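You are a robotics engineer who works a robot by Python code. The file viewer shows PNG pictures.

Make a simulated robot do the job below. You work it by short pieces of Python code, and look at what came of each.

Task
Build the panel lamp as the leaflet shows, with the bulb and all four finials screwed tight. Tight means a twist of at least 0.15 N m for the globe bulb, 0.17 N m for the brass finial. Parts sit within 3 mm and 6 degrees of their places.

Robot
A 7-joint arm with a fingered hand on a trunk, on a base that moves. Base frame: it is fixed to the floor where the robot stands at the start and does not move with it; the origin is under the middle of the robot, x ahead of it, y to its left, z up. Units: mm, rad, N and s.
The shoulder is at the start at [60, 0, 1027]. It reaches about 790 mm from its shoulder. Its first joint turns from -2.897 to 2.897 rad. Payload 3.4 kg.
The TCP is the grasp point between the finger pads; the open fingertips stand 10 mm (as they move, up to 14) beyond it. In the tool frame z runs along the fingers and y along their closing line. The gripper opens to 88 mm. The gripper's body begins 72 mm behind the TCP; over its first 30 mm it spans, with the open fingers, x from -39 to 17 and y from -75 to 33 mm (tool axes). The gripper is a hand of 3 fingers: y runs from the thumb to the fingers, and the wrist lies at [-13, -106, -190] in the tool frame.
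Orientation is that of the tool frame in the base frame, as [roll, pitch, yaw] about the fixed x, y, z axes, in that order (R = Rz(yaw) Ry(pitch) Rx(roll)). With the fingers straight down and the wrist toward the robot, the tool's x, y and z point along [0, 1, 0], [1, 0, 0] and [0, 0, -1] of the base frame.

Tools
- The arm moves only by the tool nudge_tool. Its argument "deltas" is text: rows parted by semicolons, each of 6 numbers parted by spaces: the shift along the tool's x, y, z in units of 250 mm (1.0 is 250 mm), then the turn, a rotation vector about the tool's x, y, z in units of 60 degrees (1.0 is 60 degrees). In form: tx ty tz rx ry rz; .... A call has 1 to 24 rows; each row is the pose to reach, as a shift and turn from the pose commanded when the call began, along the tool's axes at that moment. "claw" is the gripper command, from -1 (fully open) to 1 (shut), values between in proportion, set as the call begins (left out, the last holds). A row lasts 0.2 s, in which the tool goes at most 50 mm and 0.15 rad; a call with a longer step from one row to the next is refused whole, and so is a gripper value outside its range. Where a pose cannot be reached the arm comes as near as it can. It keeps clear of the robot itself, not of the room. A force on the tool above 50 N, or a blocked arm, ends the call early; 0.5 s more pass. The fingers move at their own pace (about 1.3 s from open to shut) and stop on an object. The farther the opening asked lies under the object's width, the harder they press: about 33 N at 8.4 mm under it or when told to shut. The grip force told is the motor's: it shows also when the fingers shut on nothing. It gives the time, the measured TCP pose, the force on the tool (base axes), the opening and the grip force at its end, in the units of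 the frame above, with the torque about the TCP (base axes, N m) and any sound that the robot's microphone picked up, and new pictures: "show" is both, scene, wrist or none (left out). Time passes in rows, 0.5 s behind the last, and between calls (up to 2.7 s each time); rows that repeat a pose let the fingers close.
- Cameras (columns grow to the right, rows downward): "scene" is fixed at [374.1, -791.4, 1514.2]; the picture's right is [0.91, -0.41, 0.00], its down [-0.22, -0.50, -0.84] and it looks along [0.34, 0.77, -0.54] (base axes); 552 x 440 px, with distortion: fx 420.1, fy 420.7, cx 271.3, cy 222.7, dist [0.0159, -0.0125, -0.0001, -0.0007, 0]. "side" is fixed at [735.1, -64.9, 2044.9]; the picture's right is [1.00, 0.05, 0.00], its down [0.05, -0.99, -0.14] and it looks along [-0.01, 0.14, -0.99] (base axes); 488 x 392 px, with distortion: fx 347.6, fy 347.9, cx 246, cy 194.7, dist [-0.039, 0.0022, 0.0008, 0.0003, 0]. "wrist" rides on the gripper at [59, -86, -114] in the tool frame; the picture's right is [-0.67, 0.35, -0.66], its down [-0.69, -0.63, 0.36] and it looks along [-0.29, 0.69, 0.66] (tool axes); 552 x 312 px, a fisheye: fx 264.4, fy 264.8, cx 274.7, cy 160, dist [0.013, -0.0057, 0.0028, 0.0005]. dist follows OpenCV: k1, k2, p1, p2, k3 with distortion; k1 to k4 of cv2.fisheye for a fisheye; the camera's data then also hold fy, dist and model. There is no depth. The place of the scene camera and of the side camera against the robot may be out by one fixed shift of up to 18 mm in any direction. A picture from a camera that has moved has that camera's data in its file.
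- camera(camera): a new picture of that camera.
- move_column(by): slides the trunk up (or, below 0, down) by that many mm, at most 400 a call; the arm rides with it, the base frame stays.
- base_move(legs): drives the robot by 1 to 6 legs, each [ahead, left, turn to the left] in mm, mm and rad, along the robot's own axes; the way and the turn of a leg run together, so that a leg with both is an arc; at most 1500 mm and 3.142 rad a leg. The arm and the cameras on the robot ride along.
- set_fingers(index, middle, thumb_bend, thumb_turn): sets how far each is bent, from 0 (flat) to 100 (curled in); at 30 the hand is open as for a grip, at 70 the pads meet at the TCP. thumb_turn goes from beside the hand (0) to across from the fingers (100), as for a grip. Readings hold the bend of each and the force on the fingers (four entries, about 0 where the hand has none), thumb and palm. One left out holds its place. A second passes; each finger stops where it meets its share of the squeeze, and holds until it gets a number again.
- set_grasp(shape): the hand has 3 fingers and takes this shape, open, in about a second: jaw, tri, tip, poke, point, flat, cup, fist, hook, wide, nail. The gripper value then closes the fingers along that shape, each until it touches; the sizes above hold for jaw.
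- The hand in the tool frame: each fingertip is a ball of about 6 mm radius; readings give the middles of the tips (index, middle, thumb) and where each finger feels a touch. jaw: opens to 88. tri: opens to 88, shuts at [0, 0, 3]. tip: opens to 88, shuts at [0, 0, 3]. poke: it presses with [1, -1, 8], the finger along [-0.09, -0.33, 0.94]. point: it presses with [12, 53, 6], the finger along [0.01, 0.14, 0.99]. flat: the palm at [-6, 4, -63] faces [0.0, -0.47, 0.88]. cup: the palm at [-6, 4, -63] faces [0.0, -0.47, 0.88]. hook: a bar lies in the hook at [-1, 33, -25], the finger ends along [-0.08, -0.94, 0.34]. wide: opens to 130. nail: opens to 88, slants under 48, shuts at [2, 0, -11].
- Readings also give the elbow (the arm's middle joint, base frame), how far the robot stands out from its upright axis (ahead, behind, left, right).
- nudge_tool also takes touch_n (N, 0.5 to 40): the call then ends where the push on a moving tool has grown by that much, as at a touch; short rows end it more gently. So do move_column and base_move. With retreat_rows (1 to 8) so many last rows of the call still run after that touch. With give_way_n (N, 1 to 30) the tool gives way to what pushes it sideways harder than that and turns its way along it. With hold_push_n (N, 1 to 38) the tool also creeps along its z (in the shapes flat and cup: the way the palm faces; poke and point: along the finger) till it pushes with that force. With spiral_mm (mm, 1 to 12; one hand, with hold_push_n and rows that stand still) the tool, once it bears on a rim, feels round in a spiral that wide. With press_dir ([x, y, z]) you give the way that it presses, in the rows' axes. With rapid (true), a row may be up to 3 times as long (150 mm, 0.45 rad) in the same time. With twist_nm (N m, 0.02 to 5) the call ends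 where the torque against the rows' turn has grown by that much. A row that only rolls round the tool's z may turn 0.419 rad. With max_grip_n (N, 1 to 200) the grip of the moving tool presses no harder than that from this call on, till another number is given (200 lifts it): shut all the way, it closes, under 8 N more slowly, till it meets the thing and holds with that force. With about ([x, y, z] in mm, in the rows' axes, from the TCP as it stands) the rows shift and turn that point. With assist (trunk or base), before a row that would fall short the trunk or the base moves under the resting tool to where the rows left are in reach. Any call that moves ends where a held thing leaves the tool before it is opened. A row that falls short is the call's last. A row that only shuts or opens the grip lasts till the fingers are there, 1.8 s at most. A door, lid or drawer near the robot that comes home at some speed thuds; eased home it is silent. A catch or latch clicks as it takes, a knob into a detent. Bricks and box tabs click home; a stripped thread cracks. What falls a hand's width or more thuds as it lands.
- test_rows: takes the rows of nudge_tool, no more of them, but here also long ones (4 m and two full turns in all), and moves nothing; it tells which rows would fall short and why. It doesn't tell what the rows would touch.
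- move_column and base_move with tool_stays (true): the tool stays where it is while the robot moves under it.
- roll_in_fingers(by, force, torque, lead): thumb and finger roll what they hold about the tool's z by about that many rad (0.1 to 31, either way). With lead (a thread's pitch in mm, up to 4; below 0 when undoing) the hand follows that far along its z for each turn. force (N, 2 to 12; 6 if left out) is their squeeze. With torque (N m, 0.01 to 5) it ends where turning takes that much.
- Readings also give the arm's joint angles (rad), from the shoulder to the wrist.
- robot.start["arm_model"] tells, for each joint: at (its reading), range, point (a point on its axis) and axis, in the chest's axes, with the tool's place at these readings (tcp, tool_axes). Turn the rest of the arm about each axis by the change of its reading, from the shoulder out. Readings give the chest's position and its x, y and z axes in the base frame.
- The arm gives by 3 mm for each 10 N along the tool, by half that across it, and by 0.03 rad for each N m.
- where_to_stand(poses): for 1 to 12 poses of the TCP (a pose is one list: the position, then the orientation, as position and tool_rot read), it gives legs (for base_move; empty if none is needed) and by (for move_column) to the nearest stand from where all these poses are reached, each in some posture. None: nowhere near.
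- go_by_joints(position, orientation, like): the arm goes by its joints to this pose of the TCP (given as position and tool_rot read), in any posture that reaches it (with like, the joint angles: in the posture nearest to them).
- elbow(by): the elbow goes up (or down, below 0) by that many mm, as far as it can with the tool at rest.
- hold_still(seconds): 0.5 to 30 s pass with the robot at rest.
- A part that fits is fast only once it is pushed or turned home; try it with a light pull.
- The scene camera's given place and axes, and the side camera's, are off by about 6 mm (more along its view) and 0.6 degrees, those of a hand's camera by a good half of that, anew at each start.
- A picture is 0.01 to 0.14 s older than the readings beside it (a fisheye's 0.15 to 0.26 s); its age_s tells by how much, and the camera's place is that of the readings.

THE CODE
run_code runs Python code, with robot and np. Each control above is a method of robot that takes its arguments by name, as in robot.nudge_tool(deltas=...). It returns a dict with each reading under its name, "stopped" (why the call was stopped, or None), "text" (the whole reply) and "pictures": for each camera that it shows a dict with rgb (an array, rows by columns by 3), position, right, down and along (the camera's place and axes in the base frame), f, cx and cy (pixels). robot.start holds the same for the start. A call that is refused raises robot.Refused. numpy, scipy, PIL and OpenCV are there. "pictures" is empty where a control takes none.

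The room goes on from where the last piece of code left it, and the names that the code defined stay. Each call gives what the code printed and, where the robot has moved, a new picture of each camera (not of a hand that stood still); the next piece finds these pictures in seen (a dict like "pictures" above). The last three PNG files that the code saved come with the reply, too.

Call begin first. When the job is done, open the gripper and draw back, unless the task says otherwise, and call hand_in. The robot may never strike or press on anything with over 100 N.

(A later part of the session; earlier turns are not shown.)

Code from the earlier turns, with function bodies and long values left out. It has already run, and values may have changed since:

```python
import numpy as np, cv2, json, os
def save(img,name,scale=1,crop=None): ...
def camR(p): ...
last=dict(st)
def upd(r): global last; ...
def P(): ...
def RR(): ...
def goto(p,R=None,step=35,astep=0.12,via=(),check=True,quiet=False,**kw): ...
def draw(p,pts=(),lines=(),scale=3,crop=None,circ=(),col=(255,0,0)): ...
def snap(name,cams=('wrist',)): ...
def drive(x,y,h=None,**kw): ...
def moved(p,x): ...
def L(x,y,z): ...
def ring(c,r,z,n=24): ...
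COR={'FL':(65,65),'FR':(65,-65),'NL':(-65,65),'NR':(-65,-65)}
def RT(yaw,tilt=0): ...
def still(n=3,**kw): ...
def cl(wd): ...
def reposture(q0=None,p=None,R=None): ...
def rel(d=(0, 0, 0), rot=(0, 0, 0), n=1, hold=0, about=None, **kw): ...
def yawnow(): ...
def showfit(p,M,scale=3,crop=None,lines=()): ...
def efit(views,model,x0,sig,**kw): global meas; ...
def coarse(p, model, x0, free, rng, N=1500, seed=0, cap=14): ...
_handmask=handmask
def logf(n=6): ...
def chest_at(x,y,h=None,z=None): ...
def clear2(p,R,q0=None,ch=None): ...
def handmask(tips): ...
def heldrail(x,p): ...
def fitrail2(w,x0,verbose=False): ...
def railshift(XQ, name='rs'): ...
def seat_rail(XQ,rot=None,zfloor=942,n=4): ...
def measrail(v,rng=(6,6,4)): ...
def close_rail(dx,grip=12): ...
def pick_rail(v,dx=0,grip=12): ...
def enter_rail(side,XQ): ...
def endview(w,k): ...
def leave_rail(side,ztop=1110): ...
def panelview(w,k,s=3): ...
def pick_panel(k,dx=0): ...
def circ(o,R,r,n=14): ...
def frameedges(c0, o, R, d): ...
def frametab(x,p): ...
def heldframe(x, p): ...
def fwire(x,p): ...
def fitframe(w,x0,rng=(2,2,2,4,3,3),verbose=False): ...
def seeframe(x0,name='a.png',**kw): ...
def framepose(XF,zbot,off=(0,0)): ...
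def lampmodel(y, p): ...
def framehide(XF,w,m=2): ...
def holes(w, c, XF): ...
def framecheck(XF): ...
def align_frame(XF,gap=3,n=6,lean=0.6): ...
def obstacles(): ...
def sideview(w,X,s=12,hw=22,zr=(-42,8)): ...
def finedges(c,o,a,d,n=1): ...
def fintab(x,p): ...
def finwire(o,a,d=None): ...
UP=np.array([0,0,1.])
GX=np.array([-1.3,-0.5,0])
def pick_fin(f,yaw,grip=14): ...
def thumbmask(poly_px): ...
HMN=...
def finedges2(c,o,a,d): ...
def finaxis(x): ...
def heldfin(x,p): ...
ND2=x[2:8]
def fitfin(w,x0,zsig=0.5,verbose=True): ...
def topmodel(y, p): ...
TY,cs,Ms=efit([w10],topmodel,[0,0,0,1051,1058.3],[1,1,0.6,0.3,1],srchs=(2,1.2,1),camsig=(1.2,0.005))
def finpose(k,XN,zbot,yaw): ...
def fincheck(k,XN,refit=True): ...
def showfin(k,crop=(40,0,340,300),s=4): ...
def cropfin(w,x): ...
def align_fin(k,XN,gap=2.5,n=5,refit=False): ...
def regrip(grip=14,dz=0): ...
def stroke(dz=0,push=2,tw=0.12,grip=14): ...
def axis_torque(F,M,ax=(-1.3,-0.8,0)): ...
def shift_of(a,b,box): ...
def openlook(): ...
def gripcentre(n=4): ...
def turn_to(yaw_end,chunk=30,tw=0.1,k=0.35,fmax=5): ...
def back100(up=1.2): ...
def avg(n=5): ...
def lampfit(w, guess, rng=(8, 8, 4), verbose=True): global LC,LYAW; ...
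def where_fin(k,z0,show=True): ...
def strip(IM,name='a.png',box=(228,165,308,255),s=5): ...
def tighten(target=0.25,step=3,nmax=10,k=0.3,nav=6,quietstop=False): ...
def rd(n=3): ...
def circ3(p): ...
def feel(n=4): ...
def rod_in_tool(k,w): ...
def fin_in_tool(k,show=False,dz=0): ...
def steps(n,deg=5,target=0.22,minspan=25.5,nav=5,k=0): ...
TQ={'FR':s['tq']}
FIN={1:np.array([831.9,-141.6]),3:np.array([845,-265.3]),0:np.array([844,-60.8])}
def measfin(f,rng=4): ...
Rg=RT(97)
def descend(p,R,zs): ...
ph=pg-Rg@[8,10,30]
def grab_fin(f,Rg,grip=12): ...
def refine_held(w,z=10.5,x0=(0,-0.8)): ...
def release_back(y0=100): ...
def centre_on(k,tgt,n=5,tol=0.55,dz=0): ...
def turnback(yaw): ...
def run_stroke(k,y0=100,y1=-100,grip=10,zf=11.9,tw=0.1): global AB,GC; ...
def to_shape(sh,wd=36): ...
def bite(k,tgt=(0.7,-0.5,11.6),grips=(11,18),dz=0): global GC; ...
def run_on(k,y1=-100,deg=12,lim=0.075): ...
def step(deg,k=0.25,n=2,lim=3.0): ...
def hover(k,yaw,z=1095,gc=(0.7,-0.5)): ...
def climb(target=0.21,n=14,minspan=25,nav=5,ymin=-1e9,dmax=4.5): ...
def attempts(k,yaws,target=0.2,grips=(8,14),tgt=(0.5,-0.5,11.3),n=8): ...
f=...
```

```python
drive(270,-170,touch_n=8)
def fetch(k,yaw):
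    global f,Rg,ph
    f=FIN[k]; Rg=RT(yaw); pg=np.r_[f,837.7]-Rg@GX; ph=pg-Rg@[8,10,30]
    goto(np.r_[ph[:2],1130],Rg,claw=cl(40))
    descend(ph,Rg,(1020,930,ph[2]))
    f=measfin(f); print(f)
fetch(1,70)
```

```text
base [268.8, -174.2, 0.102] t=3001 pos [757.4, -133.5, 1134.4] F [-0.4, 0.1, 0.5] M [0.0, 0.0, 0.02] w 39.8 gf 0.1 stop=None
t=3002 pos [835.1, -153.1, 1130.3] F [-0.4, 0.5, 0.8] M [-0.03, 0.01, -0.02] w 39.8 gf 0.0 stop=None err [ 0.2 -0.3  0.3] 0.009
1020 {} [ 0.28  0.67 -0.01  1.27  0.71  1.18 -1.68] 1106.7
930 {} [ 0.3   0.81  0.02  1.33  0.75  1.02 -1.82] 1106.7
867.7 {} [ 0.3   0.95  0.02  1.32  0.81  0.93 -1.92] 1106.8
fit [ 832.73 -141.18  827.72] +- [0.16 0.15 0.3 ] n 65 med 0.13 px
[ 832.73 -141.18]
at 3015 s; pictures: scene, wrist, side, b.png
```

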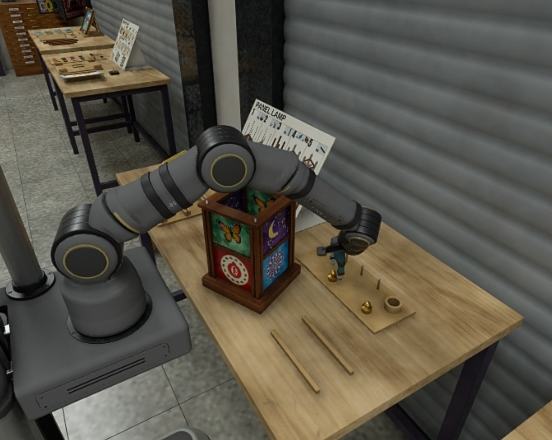

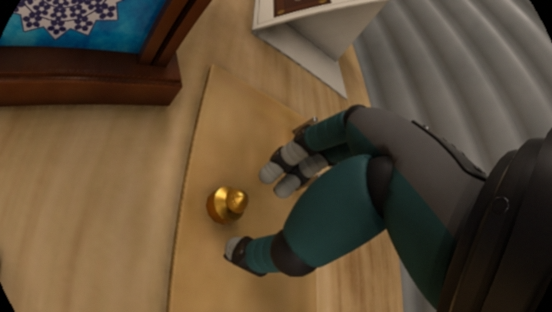

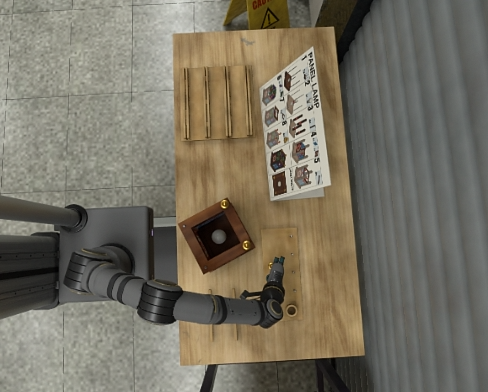

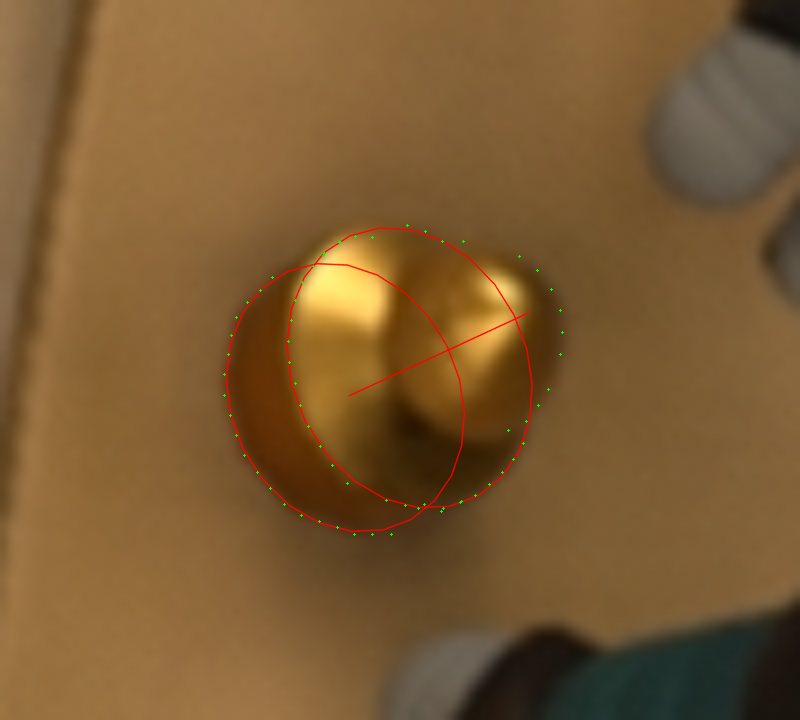

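```python
w=grab_fin(f,Rg)
XN=refine_held(w,x0=(-0.8,-0.8)); print(XN); s=feel(4); print(circ3(s['C']),circ3(s['T']))
w['mask']=HMN
save(draw(w,lines=finwire(w['tcp']+w['R']@XN[:3],w['R']@finaxis(XN),ND2),scale=6,crop=(170,140,350,290)),'a.png')
```

```text
correct [-3.82 10.74 -4.3 ]
t=3016 pos [831.8, -140.3, 865.5] F [-0.3, 0.2, 0.1] M [-0.02, 0.01, 0.0] w 39.8 gf 0.0 stop=None  
t=3017 pos [831.1, -140.3, 845.0] F [-0.9, 0.5, 0.4] M [0.03, -0.01, 0.02] w 35.8 gf 0.0 stop=None  
fit [ 832.72 -140.26  827.81] +- [0.18 0.18 0.3 ] n 40 med 0.14 px
left [-0.39  1.19  0.  ]
t=3018 pos [831.5, -140.3, 843.0] F [-0.4, -0.4, -0.7] M [0.01, -0.01, 0.01] w 35.8 gf 0.1 stop=None  
t=3021 pos [830.8, -138.6, 838.9] F [0.3, -0.5, 0.3] M [0.03, 0.0, -0.03] w 36.1 gf 0.2 stop=stopped in row 10: the force on the tool changed by as much as was asked; the commanded pose now lies on the row's line, as far along as the tool got  ["stopped in row 10: the force on the tool changed by as much as was asked; the commanded pose now lies on the row's line, as far along as the tool got"]
[0.5, 0.4, 0.0, 0.1, 0.0, 0.0] [[8.4, 25.1, 10.2], [-6.0, 21.7, 9.8], None]
t=3022 pos [832.9, -139.6, 838.8] F [-0.7, -0.6, 0.0] M [0.03, 0.01, 0.0] w 35.9 gf 0.0 stop=None  
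yaw 70 tq -0.010 span 27.7 gf 8 f [6.6 2.8 8.5] F [ 0.3 -0.1  0.2] Mxy [-0. -0.] T [[5.2, 11.7, 4.4], [-9.2, 9.0, 2.8], [0.0, -17.4, 2.8]] C [[5.1, 9.0, 4.4], [-5.6, 5.9, 2.9], [0.9, -13.2, 2.1]]
t=3029 pos [833.0, -140.1, 864.2] F [-0.4, 0.3, -0.5] M [-0.01, 0.01, 0.02] w 13.4 gf 8.3 stop=None  
yaw 70 tq -0.003 span 27.7 gf 8 f [6.4 2.7 8.5] F [-0.2  0.1 -0.4] Mxy [0.   0.02] T [[5.2, 11.7, 4.4], [-9.2, 9.0, 2.8], [0.0, -17.4, 2.8]] C [[5.1, 9.0, 3.9], [-5.8, 6.3, 3.1], [1.2, -13.1, 1.8]]
[-0.22 -2.4  10.5   2.49 -1.82]
yaw 70 tq 0.002 span 27.8 gf 9 f [6.5 2.7 8.6] F [-0.1 -0.2 -0.7] Mxy [ 0.01 -0.02] T [[5.2, 11.7, 4.4], [-9.2, 9.0, 2.8], [0.0, -17.4, 2.8]] C [[5.0, 8.8, 3.8], [-6.0, 5.9, 3.0], [0.9, -12.9, 1.9]]
(array([ 1.97, -1.84]), np.float64(11.107147915470625)) (array([ 0.4 , -2.46]), np.float64(14.948277385375327))
at 3032 s; pictures: scene, wrist, side, b.png, a.png
```

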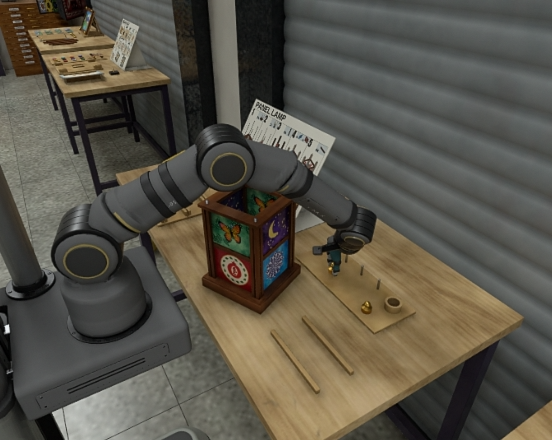

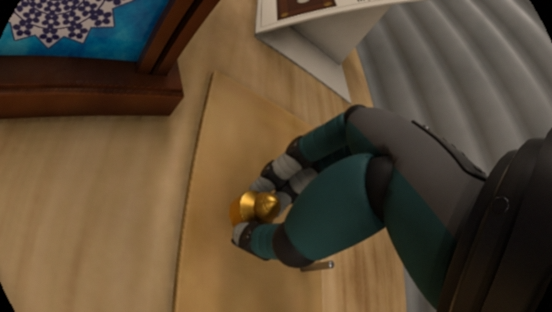

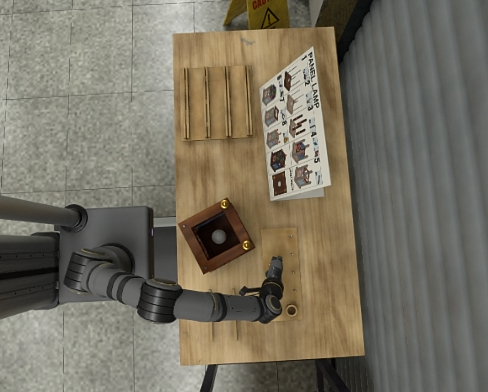

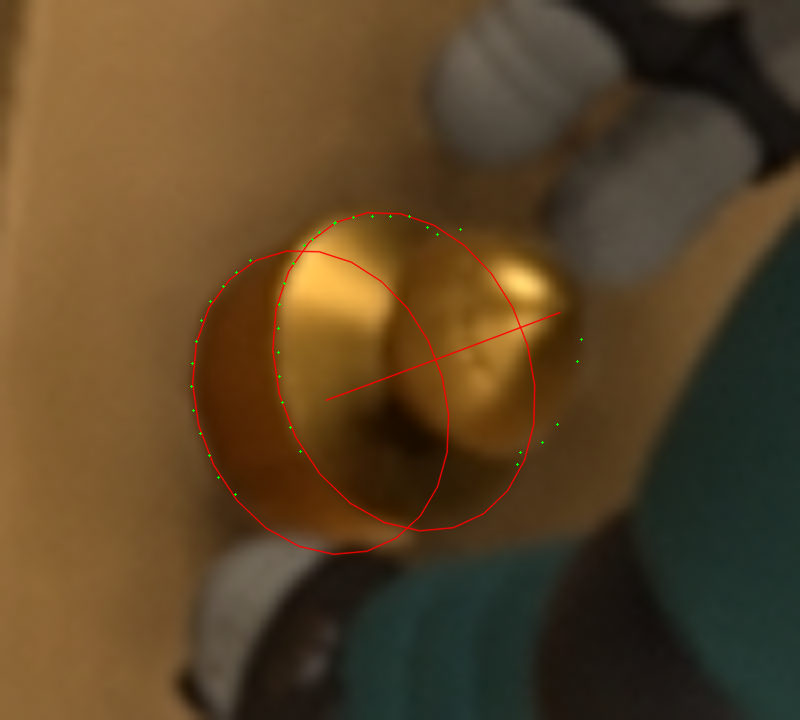

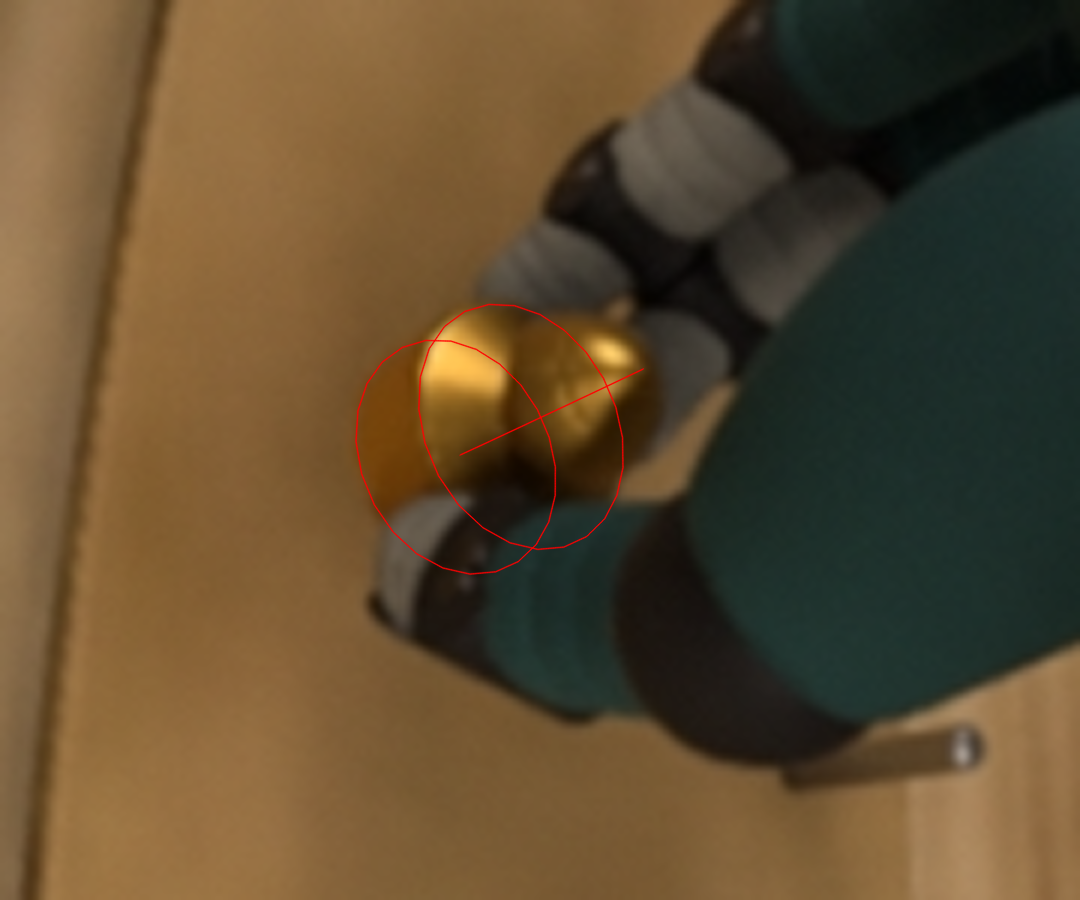

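```python
still(2,max_grip_n=9,claw=1)
descend(ph,Rg,(930,1020,1130))
drive(58,-52)
XN=np.array([0.1,-2.2,10.5,1.8,-1.2])
goto(*finpose('NL',XN,1105,100),via=[(np.r_[finpose('NL',XN,1105,100)[0][:2],1130],RT(90))]); reposture()
goto(*finpose('NL',XN,1078,100),step=8,touch_n=2)
upd(robot.hold_still(seconds=0.5))
w=snap('nc'); print(refine_held(w,x0=(0,-2))); s=feel(3)
X2,e,rv=fincheck('NL',XN,refit=False); showfin('NL',crop=(0,0,400,312),s=4)
```

```text
930 {} [ 0.3   0.81  0.02  1.35  0.75  1.01 -1.83] 1106.7
1020 {} [ 0.3   0.67  0.01  1.26  0.7   1.19 -1.68] 1106.8
1130 {} [ 0.29  0.62 -0.    0.99  0.64  1.44 -1.47] 1106.7
base [57.8, -50.9, 0.106] t=3047 pos [621.6, -30.8, 1130.1] F [-0.1, -0.6, -0.1] M [0.0, 0.01, 0.02] w 13.1 gf 6.6 stop=None
t=3048 pos [563.5, -30.4, 1117.2] F [0.2, 0.1, -1.7] M [0.02, 0.02, 0.0] w 13.0 gf 6.5 stop=None err [-0.1 -1.   1.6] 0.004
q [ 0.3   0.61  0.    1.06  0.63  1.73 -1.91] e 0.00 path min [ 563.5   -30.4  1115.36] max [ 565.03  -29.82 1117.2 ]
t=3049 pos [564.2, -30.3, 1117.7] F [0.1, 0.0, -0.6] M [0.04, -0.02, 0.0] w 13.0 gf 6.3 stop=None [0.312, 0.618, 0.024, 1.047, 0.618, 1.73, -1.899]
t=3051 pos [562.7, -30.1, 1088.0] F [-0.3, -1.0, -0.5] M [-0.04, -0.03, 0.03] w 14.3 gf 6.7 stop=None err [-0.9 -0.7 -0.6] 0.006
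[ 0.13 -2.64 10.5   0.24  2.34]
yaw 100 tq -0.007 span 28.1 gf 6 f [5.7 2.3 7.2] F [ 0.1 -0.2 -0.3] Mxy [0.02 0.01] T [[4.0, 11.6, 4.5], [-9.0, 9.3, 3.5], [0.2, -17.6, 1.6]] C [[3.5, 9.2, 2.8], [-5.7, 6.0, 2.7], [0.3, -13.4, 2.2]]
XN [ 0.1 -2.2 10.5  1.8 -1.2] cam [-0.49 -0.98 -2.4 ] n 39 | need [  1.84   1.48 -17.94] turn [-0.18  0.23  0.  ]
at 3053 s; pictures: scene, wrist, side, a.png
```

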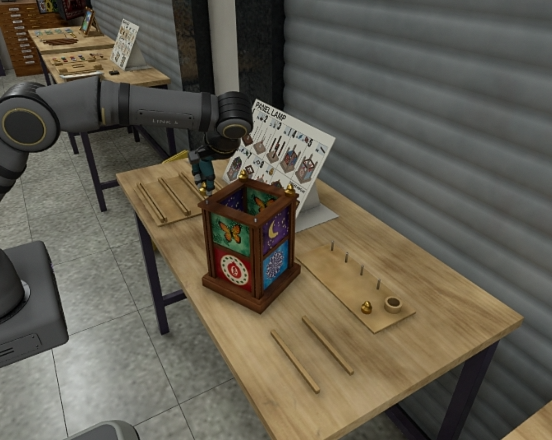

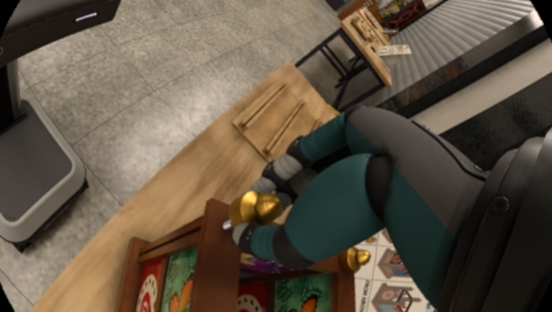

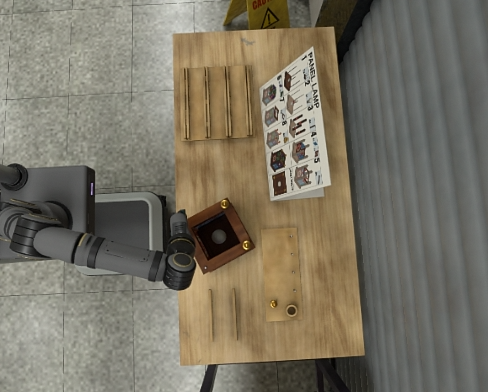

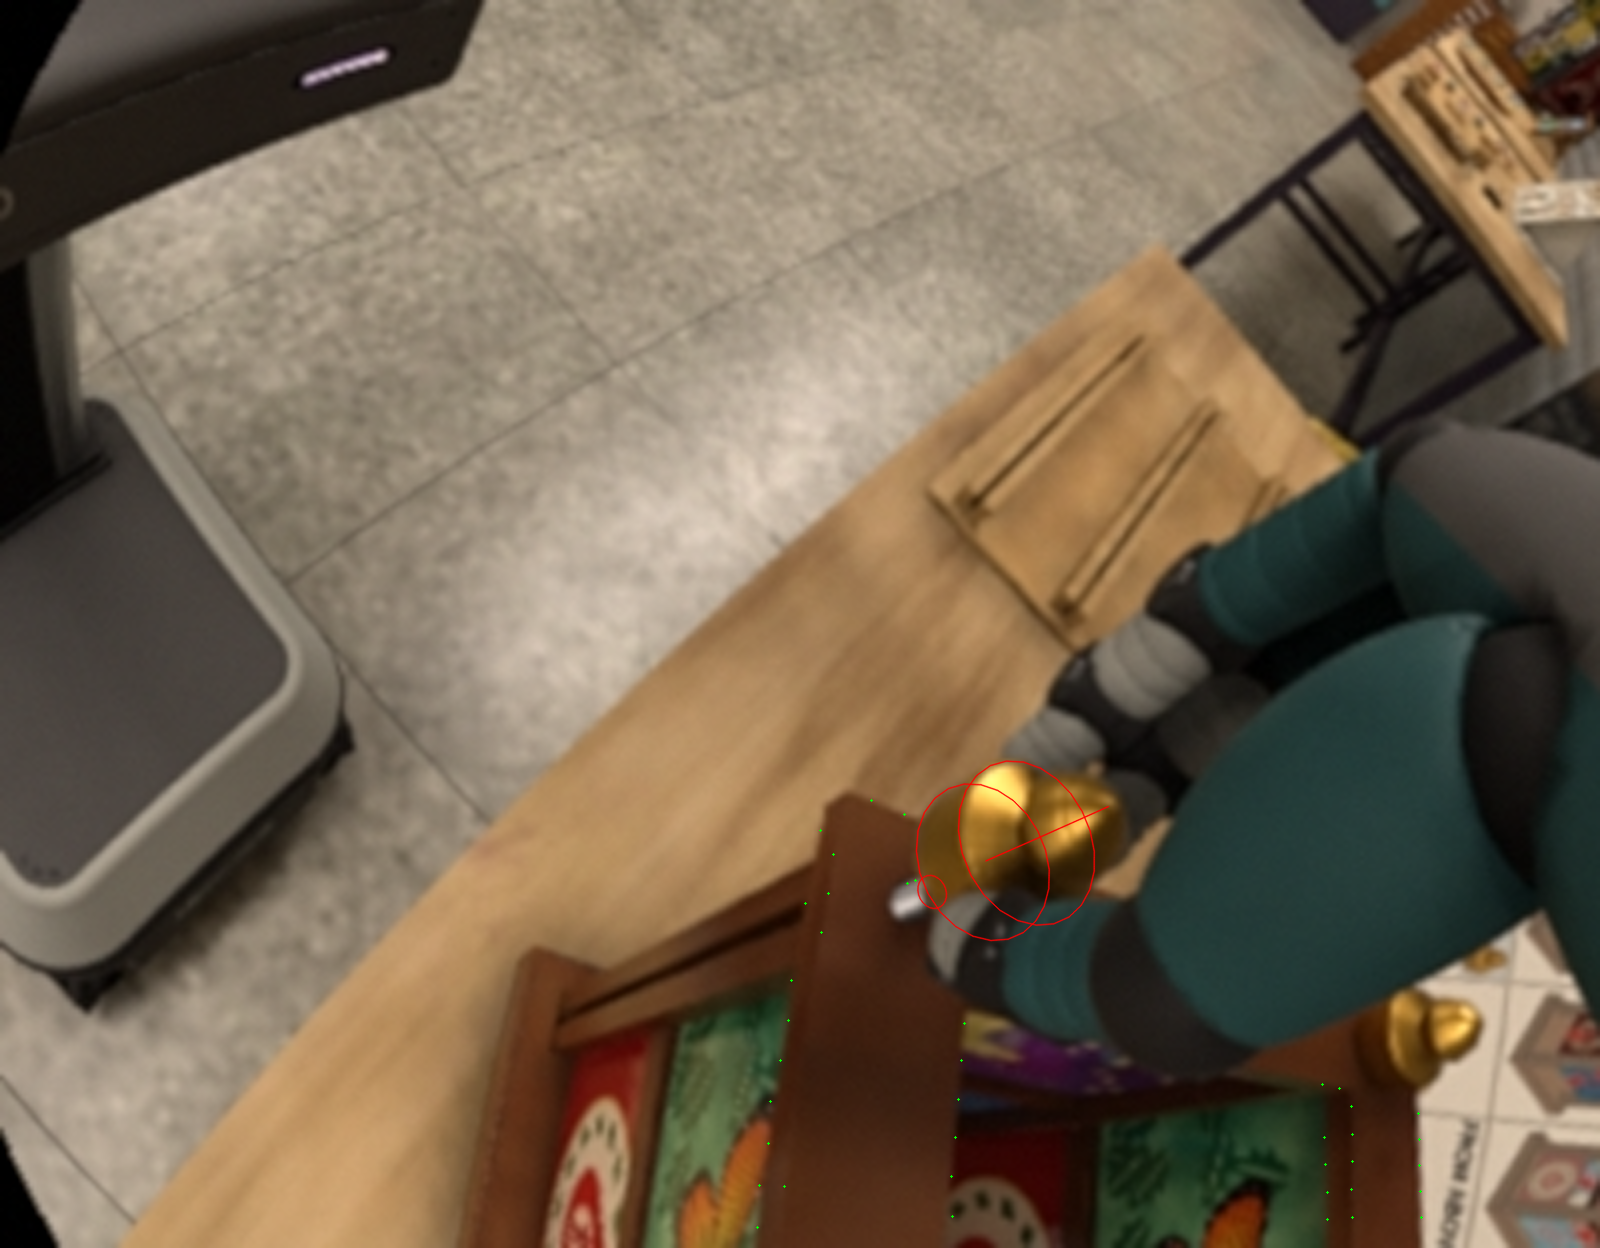

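```python
XN=np.array([0.1,-2.5,10.5,1.2,0.2])
X2,e,rv=fincheck('NL',XN,refit=False)
rel([e[0],e[1],4],rot=rv,n=2,hold=3,about=XN[:3])
X2,e,rv=fincheck('NL',XN,refit=False)
c,M,b,a=fincheck.im; k='NL'
save(showfit(c,M,12,(195,185,285,255),lines=finwire(b,a,ND2)+[ring(L(*COR[k],0),2.75,TY[4]),ring(L(*COR[k],0),2.75,TY[3])]),'a.png')
```

```text
XN [ 0.1 -2.5 10.5  1.2  0.2] cam [-0.5  -0.9  -2.43] n 39 | need [  1.8    1.73 -17.88] turn [-0.49 -1.23  0.  ]
t=3054 pos [564.9, -28.2, 1092.3] F [-0.5, 0.7, -0.3] M [0.02, -0.01, 0.02] w 14.3 gf 5.8 stop=None [-0.11, 0.06, -0.43] 
XN [ 0.1 -2.5 10.5  1.2  0.2] cam [-0.88 -1.07 -2.3 ] n 51 | need [ -0.51  -0.41 -22.08] turn [-0.04 -0.4   0.  ]
at 3054 s; pictures: scene, wrist, side, a.png
```

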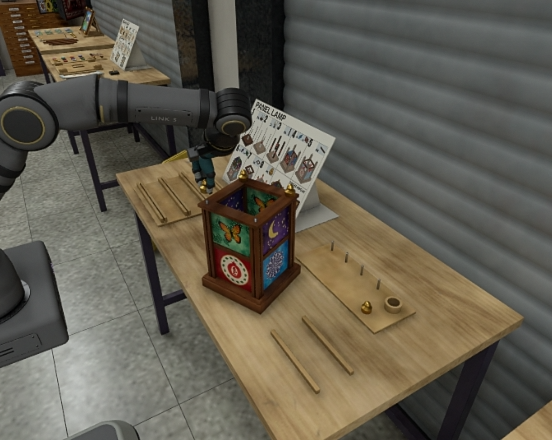

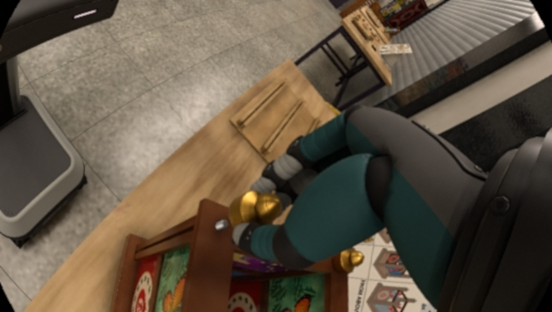

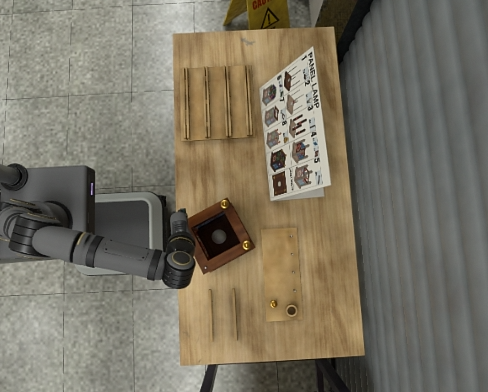

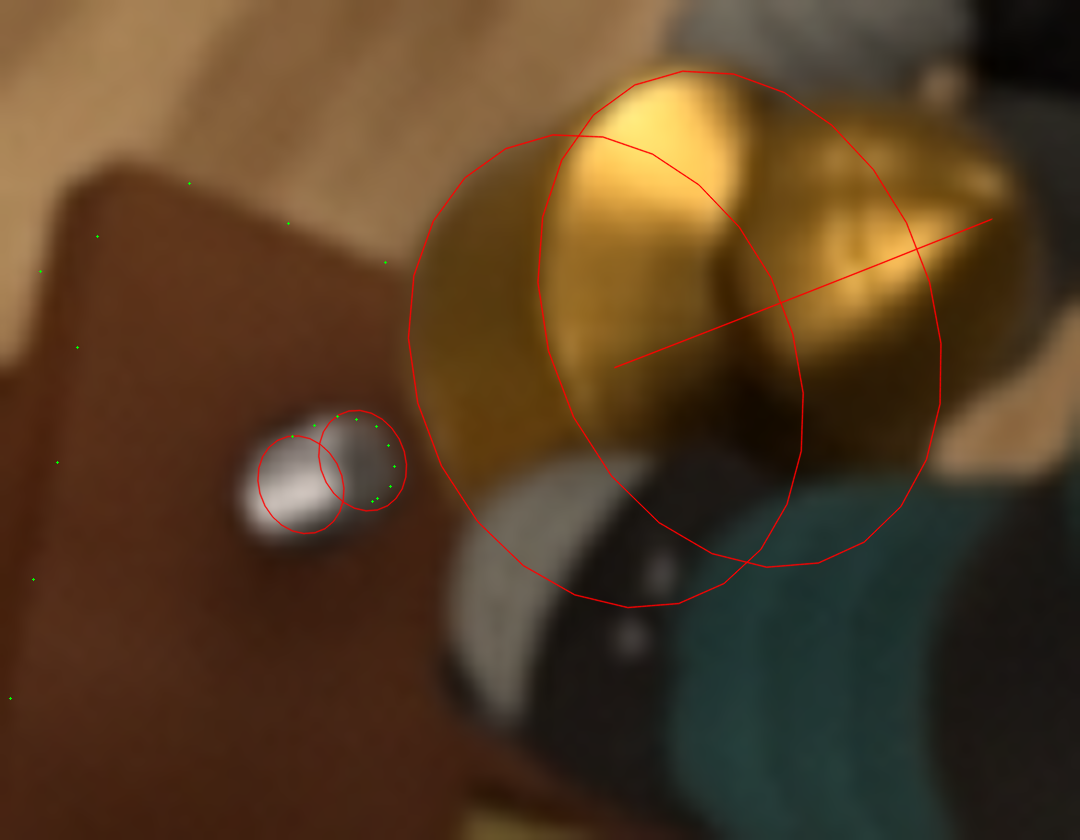

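```python
ok,XN,e=align_fin('NL',XN); print(ok,e)
if ok:
    r=rel([0,0,e[2]-6],n=8,touch_n=1.5)
    upd(robot.hold_still(seconds=0.6)); print(last['mean force'],last['finger forces'])
    X2,e2,rv=fincheck('NL',XN,refit=False)
showfin('NL',crop=(150,140,330,290),s=6)
```

```text
XN [ 0.1 -2.5 10.5  1.2  0.2] cam [-0.91 -1.07 -2.3 ] n 51 | need [ -0.51  -0.4  -22.08] turn [-0.04 -0.4   0.  ]
t=3055 pos [564.1, -28.2, 1072.2] F [-1.1, -0.1, 0.4] M [-0.04, 0.01, 0.03] w 14.3 gf 5.9 stop=None [0.09, -0.34, -0.59] 
XN [ 0.1 -2.5 10.5  1.2  0.2] cam [-1.09 -1.68 -1.62] n 33 | need [ 0.32  0.67 -2.51] turn [ 0.19  0.17 -0.  ]
t=3056 pos [564.8, -26.7, 1072.6] F [-0.6, -0.2, -0.4] M [0.0, 0.0, -0.02] w 14.3 gf 6.3 stop=None [-0.09, -0.48, -0.61] 
XN [ 0.1 -2.5 10.5  1.2  0.2] cam [ 2.23  1.64 -3.97] n 31 | need [-3.53 -4.2  -0.31] turn [ 0.22  0.02 -0.  ]
t=3057 pos [560.3, -32.5, 1075.0] F [0.1, -0.3, -0.1] M [0.03, 0.0, 0.0] w 14.3 gf 6.1 stop=None [-0.29, -0.02, -0.47] 
XN [ 0.1 -2.5 10.5  1.2  0.2] cam [-0.68 -0.75 -1.1 ] n 35 | need [ 3.41  3.72 -4.79] turn [ 0.21  0.09 -0.  ]
t=3058 pos [565.2, -27.9, 1070.4] F [-0.2, 0.1, -1.0] M [0.0, -0.04, 0.02] w 14.2 gf 6.6 stop=None [0.08, 0.05, -0.33] 
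XN [ 0.1 -2.5 10.5  1.2  0.2] cam [ 1.81  2.47 -3.26] n 29 | need [-3.04 -3.37 -0.22] turn [ 0.27  0.05 -0.  ]
t=3059 pos [560.6, -31.5, 1073.6] F [-0.9, -0.3, -0.3] M [-0.02, 0.01, 0.0] w 13.3 gf 6.1 stop=None [0.0, -0.28, -0.17] 
False [-3.04 -3.37 -0.22]
at 3059 s; pictures: scene, wrist, side, a.png
```

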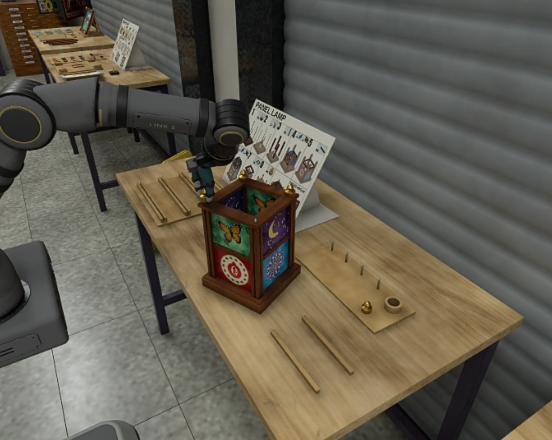

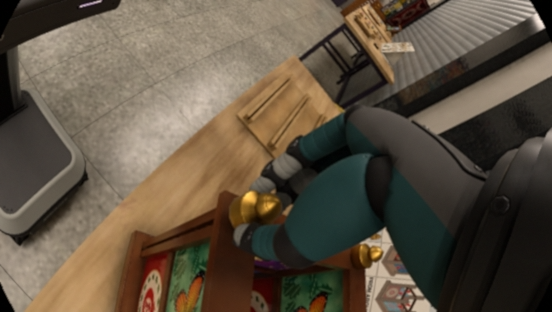

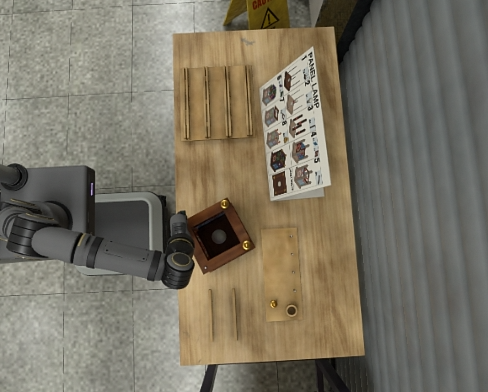

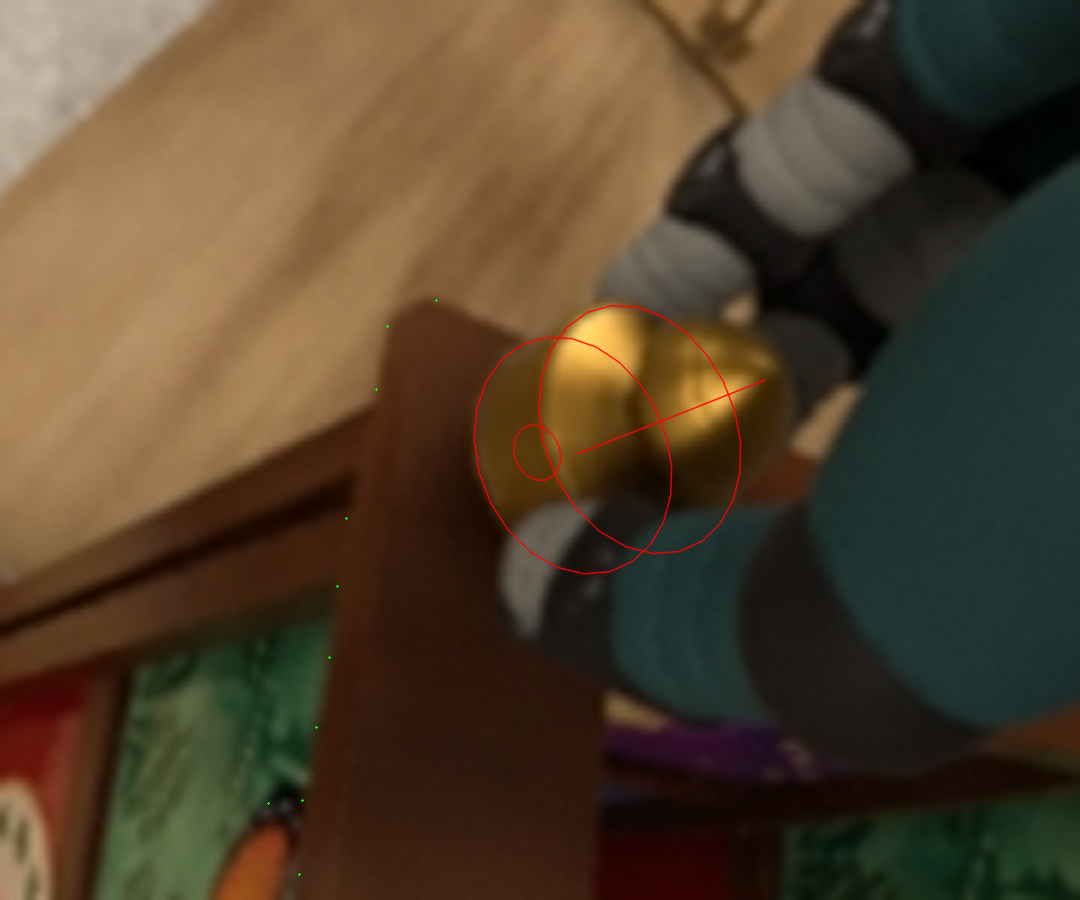

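```python
CPRI=np.array([-0.9,-1.1,-1.8]); CRNG=1.2
def camfit(w,occ):
    w=dict(w); w.pop('sel',None); w['mask']=HMN|_handmask(w['tips']); w['position0']=w['position'].copy(); w['occ']=occ
    m=lambda x,p:(lambda XT:(XT[0]-np.array(x[:3]),XT[1]))(topmodel(TY,p))
    d=coarse(w,m,CPRI,(0,1,2),(CRNG,)*3,N=1000)
    _,cs,Ms=efit([moved(w,np.r_[d,0,0,0])],lambda x,p:topmodel(TY,p),[0.],[1.],srchs=(1.5,1,1),camsig=(1.2,0.004),verbose=False)
    return cs[0],Ms[0]
def fincheck(k,XN,refit=False):
    w=snap('nc'); b=w['tcp']+w['R']@XN[:3]; a=w['R']@finaxis(XN)
    c,M=camfit(w,[(b+a*4,b+a*20,14.5)]); Q=camR(c).T@camR(w); b=c['position']+Q@(b-w['position']); a=Q@a
    e=L(*COR[k],TY[4])-b; rv=np.degrees(np.cross(a,UP))
    print('cam',c['position']-w['position'],'n',M[2].sum(),'| need',e,'turn',rv)
    fincheck.im=(c,M,b,a); return XN,e,rv
def rod_in_tool(k,w):
    b=L(*COR[k],1051); c,M=camfit(w,[(b+UP*4,b+UP*22,15)]); Q=camR(w).T@camR(c)
    print('cam',(c['position']-w['position']).round(1),'n',M[2].sum(),end=' ')
    pw=w['position']+Q@(L(*COR[k],TY[3])-c['position']); aw=Q@UP
    return w['R'].T@(pw-w['tcp']),w['R'].T@aw,c,M
rel([3.5,3.5,1],hold=3)
ok,XN,e=align_fin('NL',XN,gap=3); print(ok,e)
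showfin('NL',crop=(150,140,400,312),s=5)
```

```text
t=3060 pos [565.0, -29.3, 1075.2] F [0.5, 0.5, -0.5] M [0.0, 0.02, 0.0] w 13.3 gf 6.3 stop=None [-0.2, 0.12, -0.27] 
cam [-0.95 -1.31 -0.97] n 37 | need [-0.5   0.27 -5.5 ] turn [ 0.15  0.09 -0.  ]
t=3061 pos [566.0, -28.3, 1073.0] F [-0.3, 0.1, -0.6] M [0.0, 0.04, -0.02] w 13.3 gf 6.9 stop=None [-0.11, -0.07, -0.52] 
cam [-1.07 -1.01 -0.95] n 36 | need [-0.47  0.07 -3.87] turn [ 0.19  0.08 -0.  ]
True [-0.47  0.07 -3.87]
at 3061 s; pictures: scene, wrist, side, a.png
```

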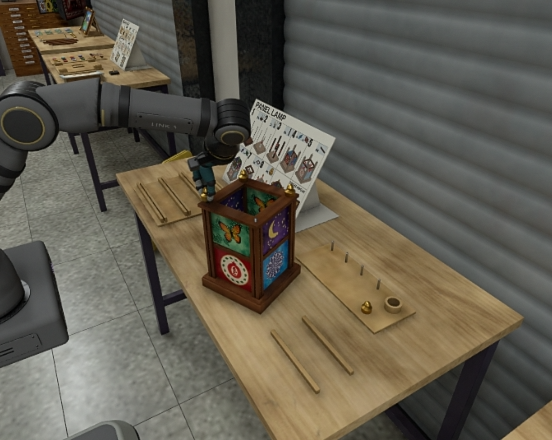

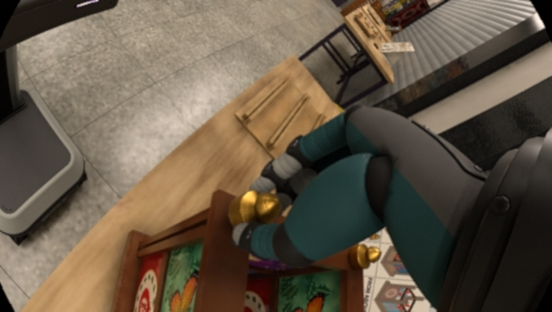

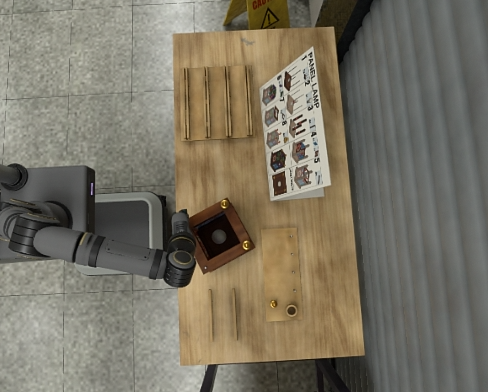

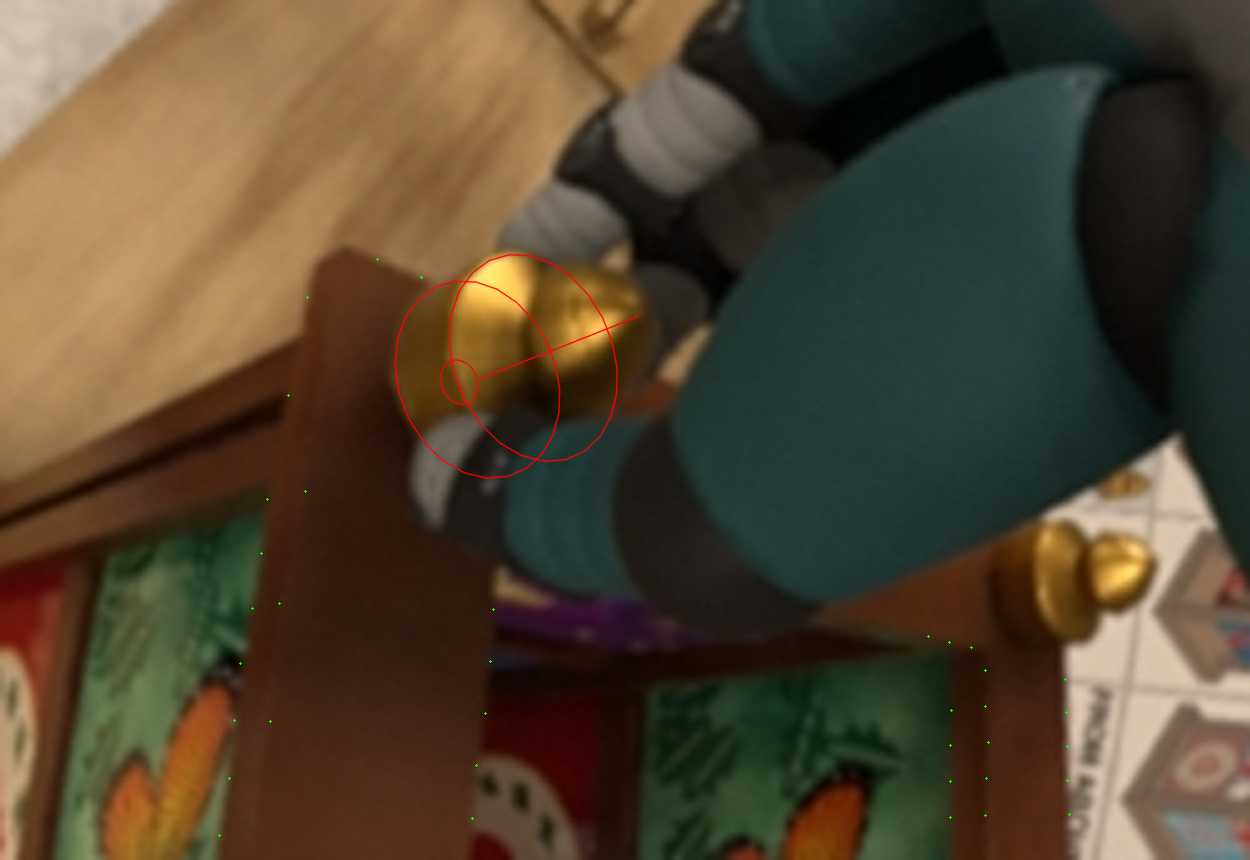

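```python
r=rel([-0.3,0,e[2]-5.5],n=10,touch_n=1.5)
upd(robot.hold_still(seconds=0.6)); print(last['mean force'],last['finger forces'])
X2,e2,rv=fincheck('NL',XN); s=feel(3)
showfin('NL',crop=(150,140,330,290),s=6)
```

```text
t=3062 pos [564.7, -28.3, 1069.7] F [0.3, -0.2, -0.8] M [-0.01, -0.01, -0.03] w 12.8 gf 6.2 stop=stopped in row 6: the force on the tool changed by as much as was asked; the commanded pose now lies on the row's line, as far along as the tool got  ["stopped in row 6: the force on the tool changed by as much as was asked; the commanded pose now lies on the row's line, as far along as the tool got"]
[0.46, -0.84, -0.36] [4.8, 1.7, 0.0, 0.0, 6.9, 0.0]
cam [-0.69 -1.14 -1.16] n 33 | need [ 0.17  0.05 -0.39] turn [ 0.2   0.03 -0.  ]
yaw 100 tq -0.008 span 27.9 gf 6 f [4.8 1.7 6.8] F [ 0.2 -0.5 -0.5] Mxy [-0.   -0.01] T [[4.9, 12.0, 4.6], [-8.4, 8.5, 3.4], [0.4, -17.7, 3.0]] C [[5.1, 9.1, 3.0], [-5.7, 5.7, 3.0], [1.1, -14.2, 2.2]]
at 3064 s; pictures: scene, wrist, side, a.png
```

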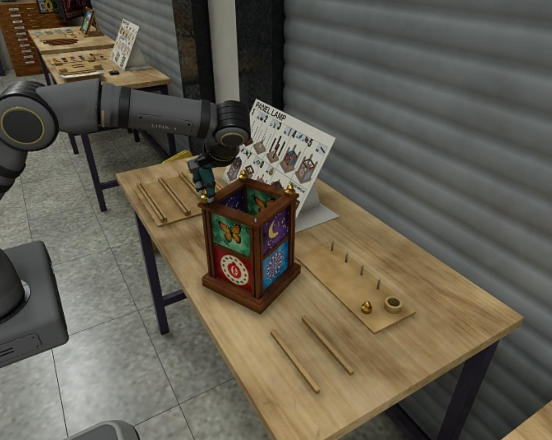

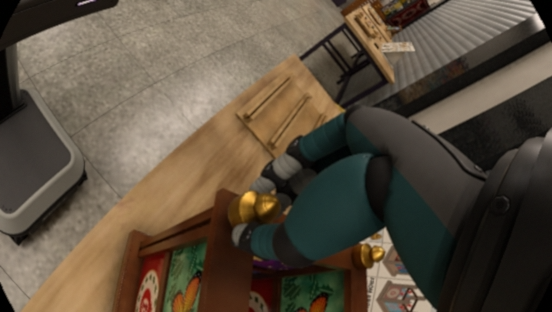

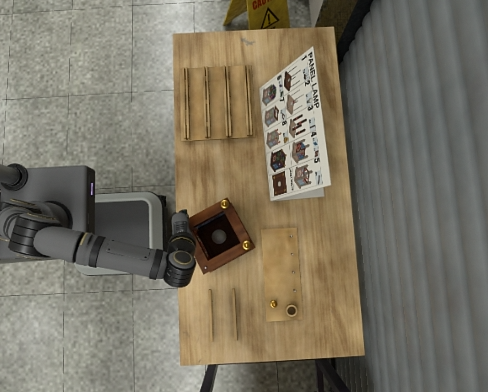

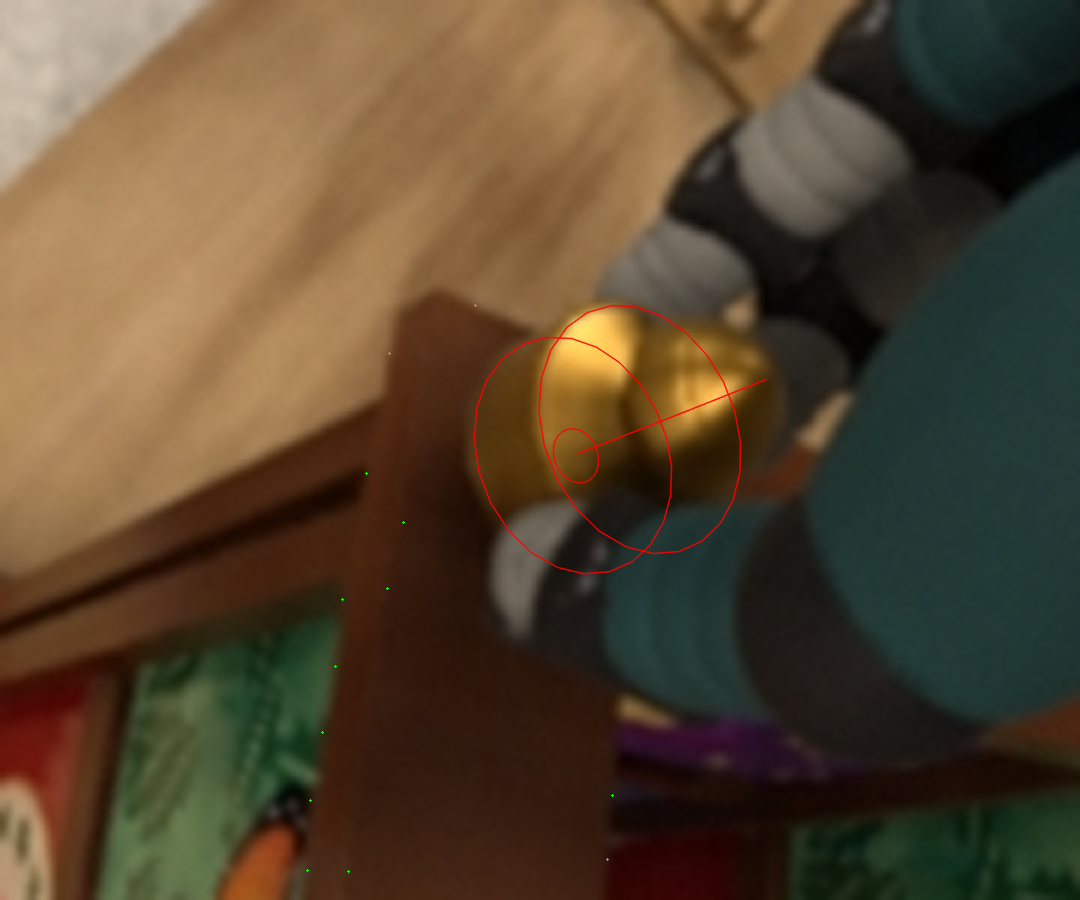

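```python
r=rel([0,0,-4.5],n=8,touch_n=2.0)
upd(robot.hold_still(seconds=0.6)); print(last['mean force'],last['finger forces'])
X2,e2,rv=fincheck('NL',XN); s=feel(3)
showfin('NL',crop=(150,140,330,290),s=6)
```

```text
t=3066 pos [565.5, -28.3, 1067.3] F [1.1, -0.9, -0.4] M [0.02, -0.01, -0.02] w 12.9 gf 7.6 stop=stopped in row 7: the force on the tool changed by as much as was asked; the commanded pose now lies on the row's line, as far along as the tool got  ["stopped in row 7: the force on the tool changed by as much as was asked; the commanded pose now lies on the row's line, as far along as the tool got"]
[0.5, -1.31, 0.78] [4.3, 1.9, 0.1, 0.0, 7.8, 0.0]
cam [-1.29 -2.38 -1.34] n 34 | need [-0.27  0.67  1.98] turn [ 0.16  0.03 -0.  ]
yaw 100 tq 0.004 span 28.3 gf 6 f [5.  1.7 8.1] F [ 0.8 -1.3  0.4] Mxy [0. 0.] T [[4.9, 12.0, 4.6], [-10.1, 9.5, 2.8], [0.2, -17.6, 2.2]] C [[4.5, 8.0, 3.2], [-6.9, 5.3, 1.9], [-0.2, -13.4, 2.0]]
at 3069 s; pictures: scene, wrist, side, a.png
```

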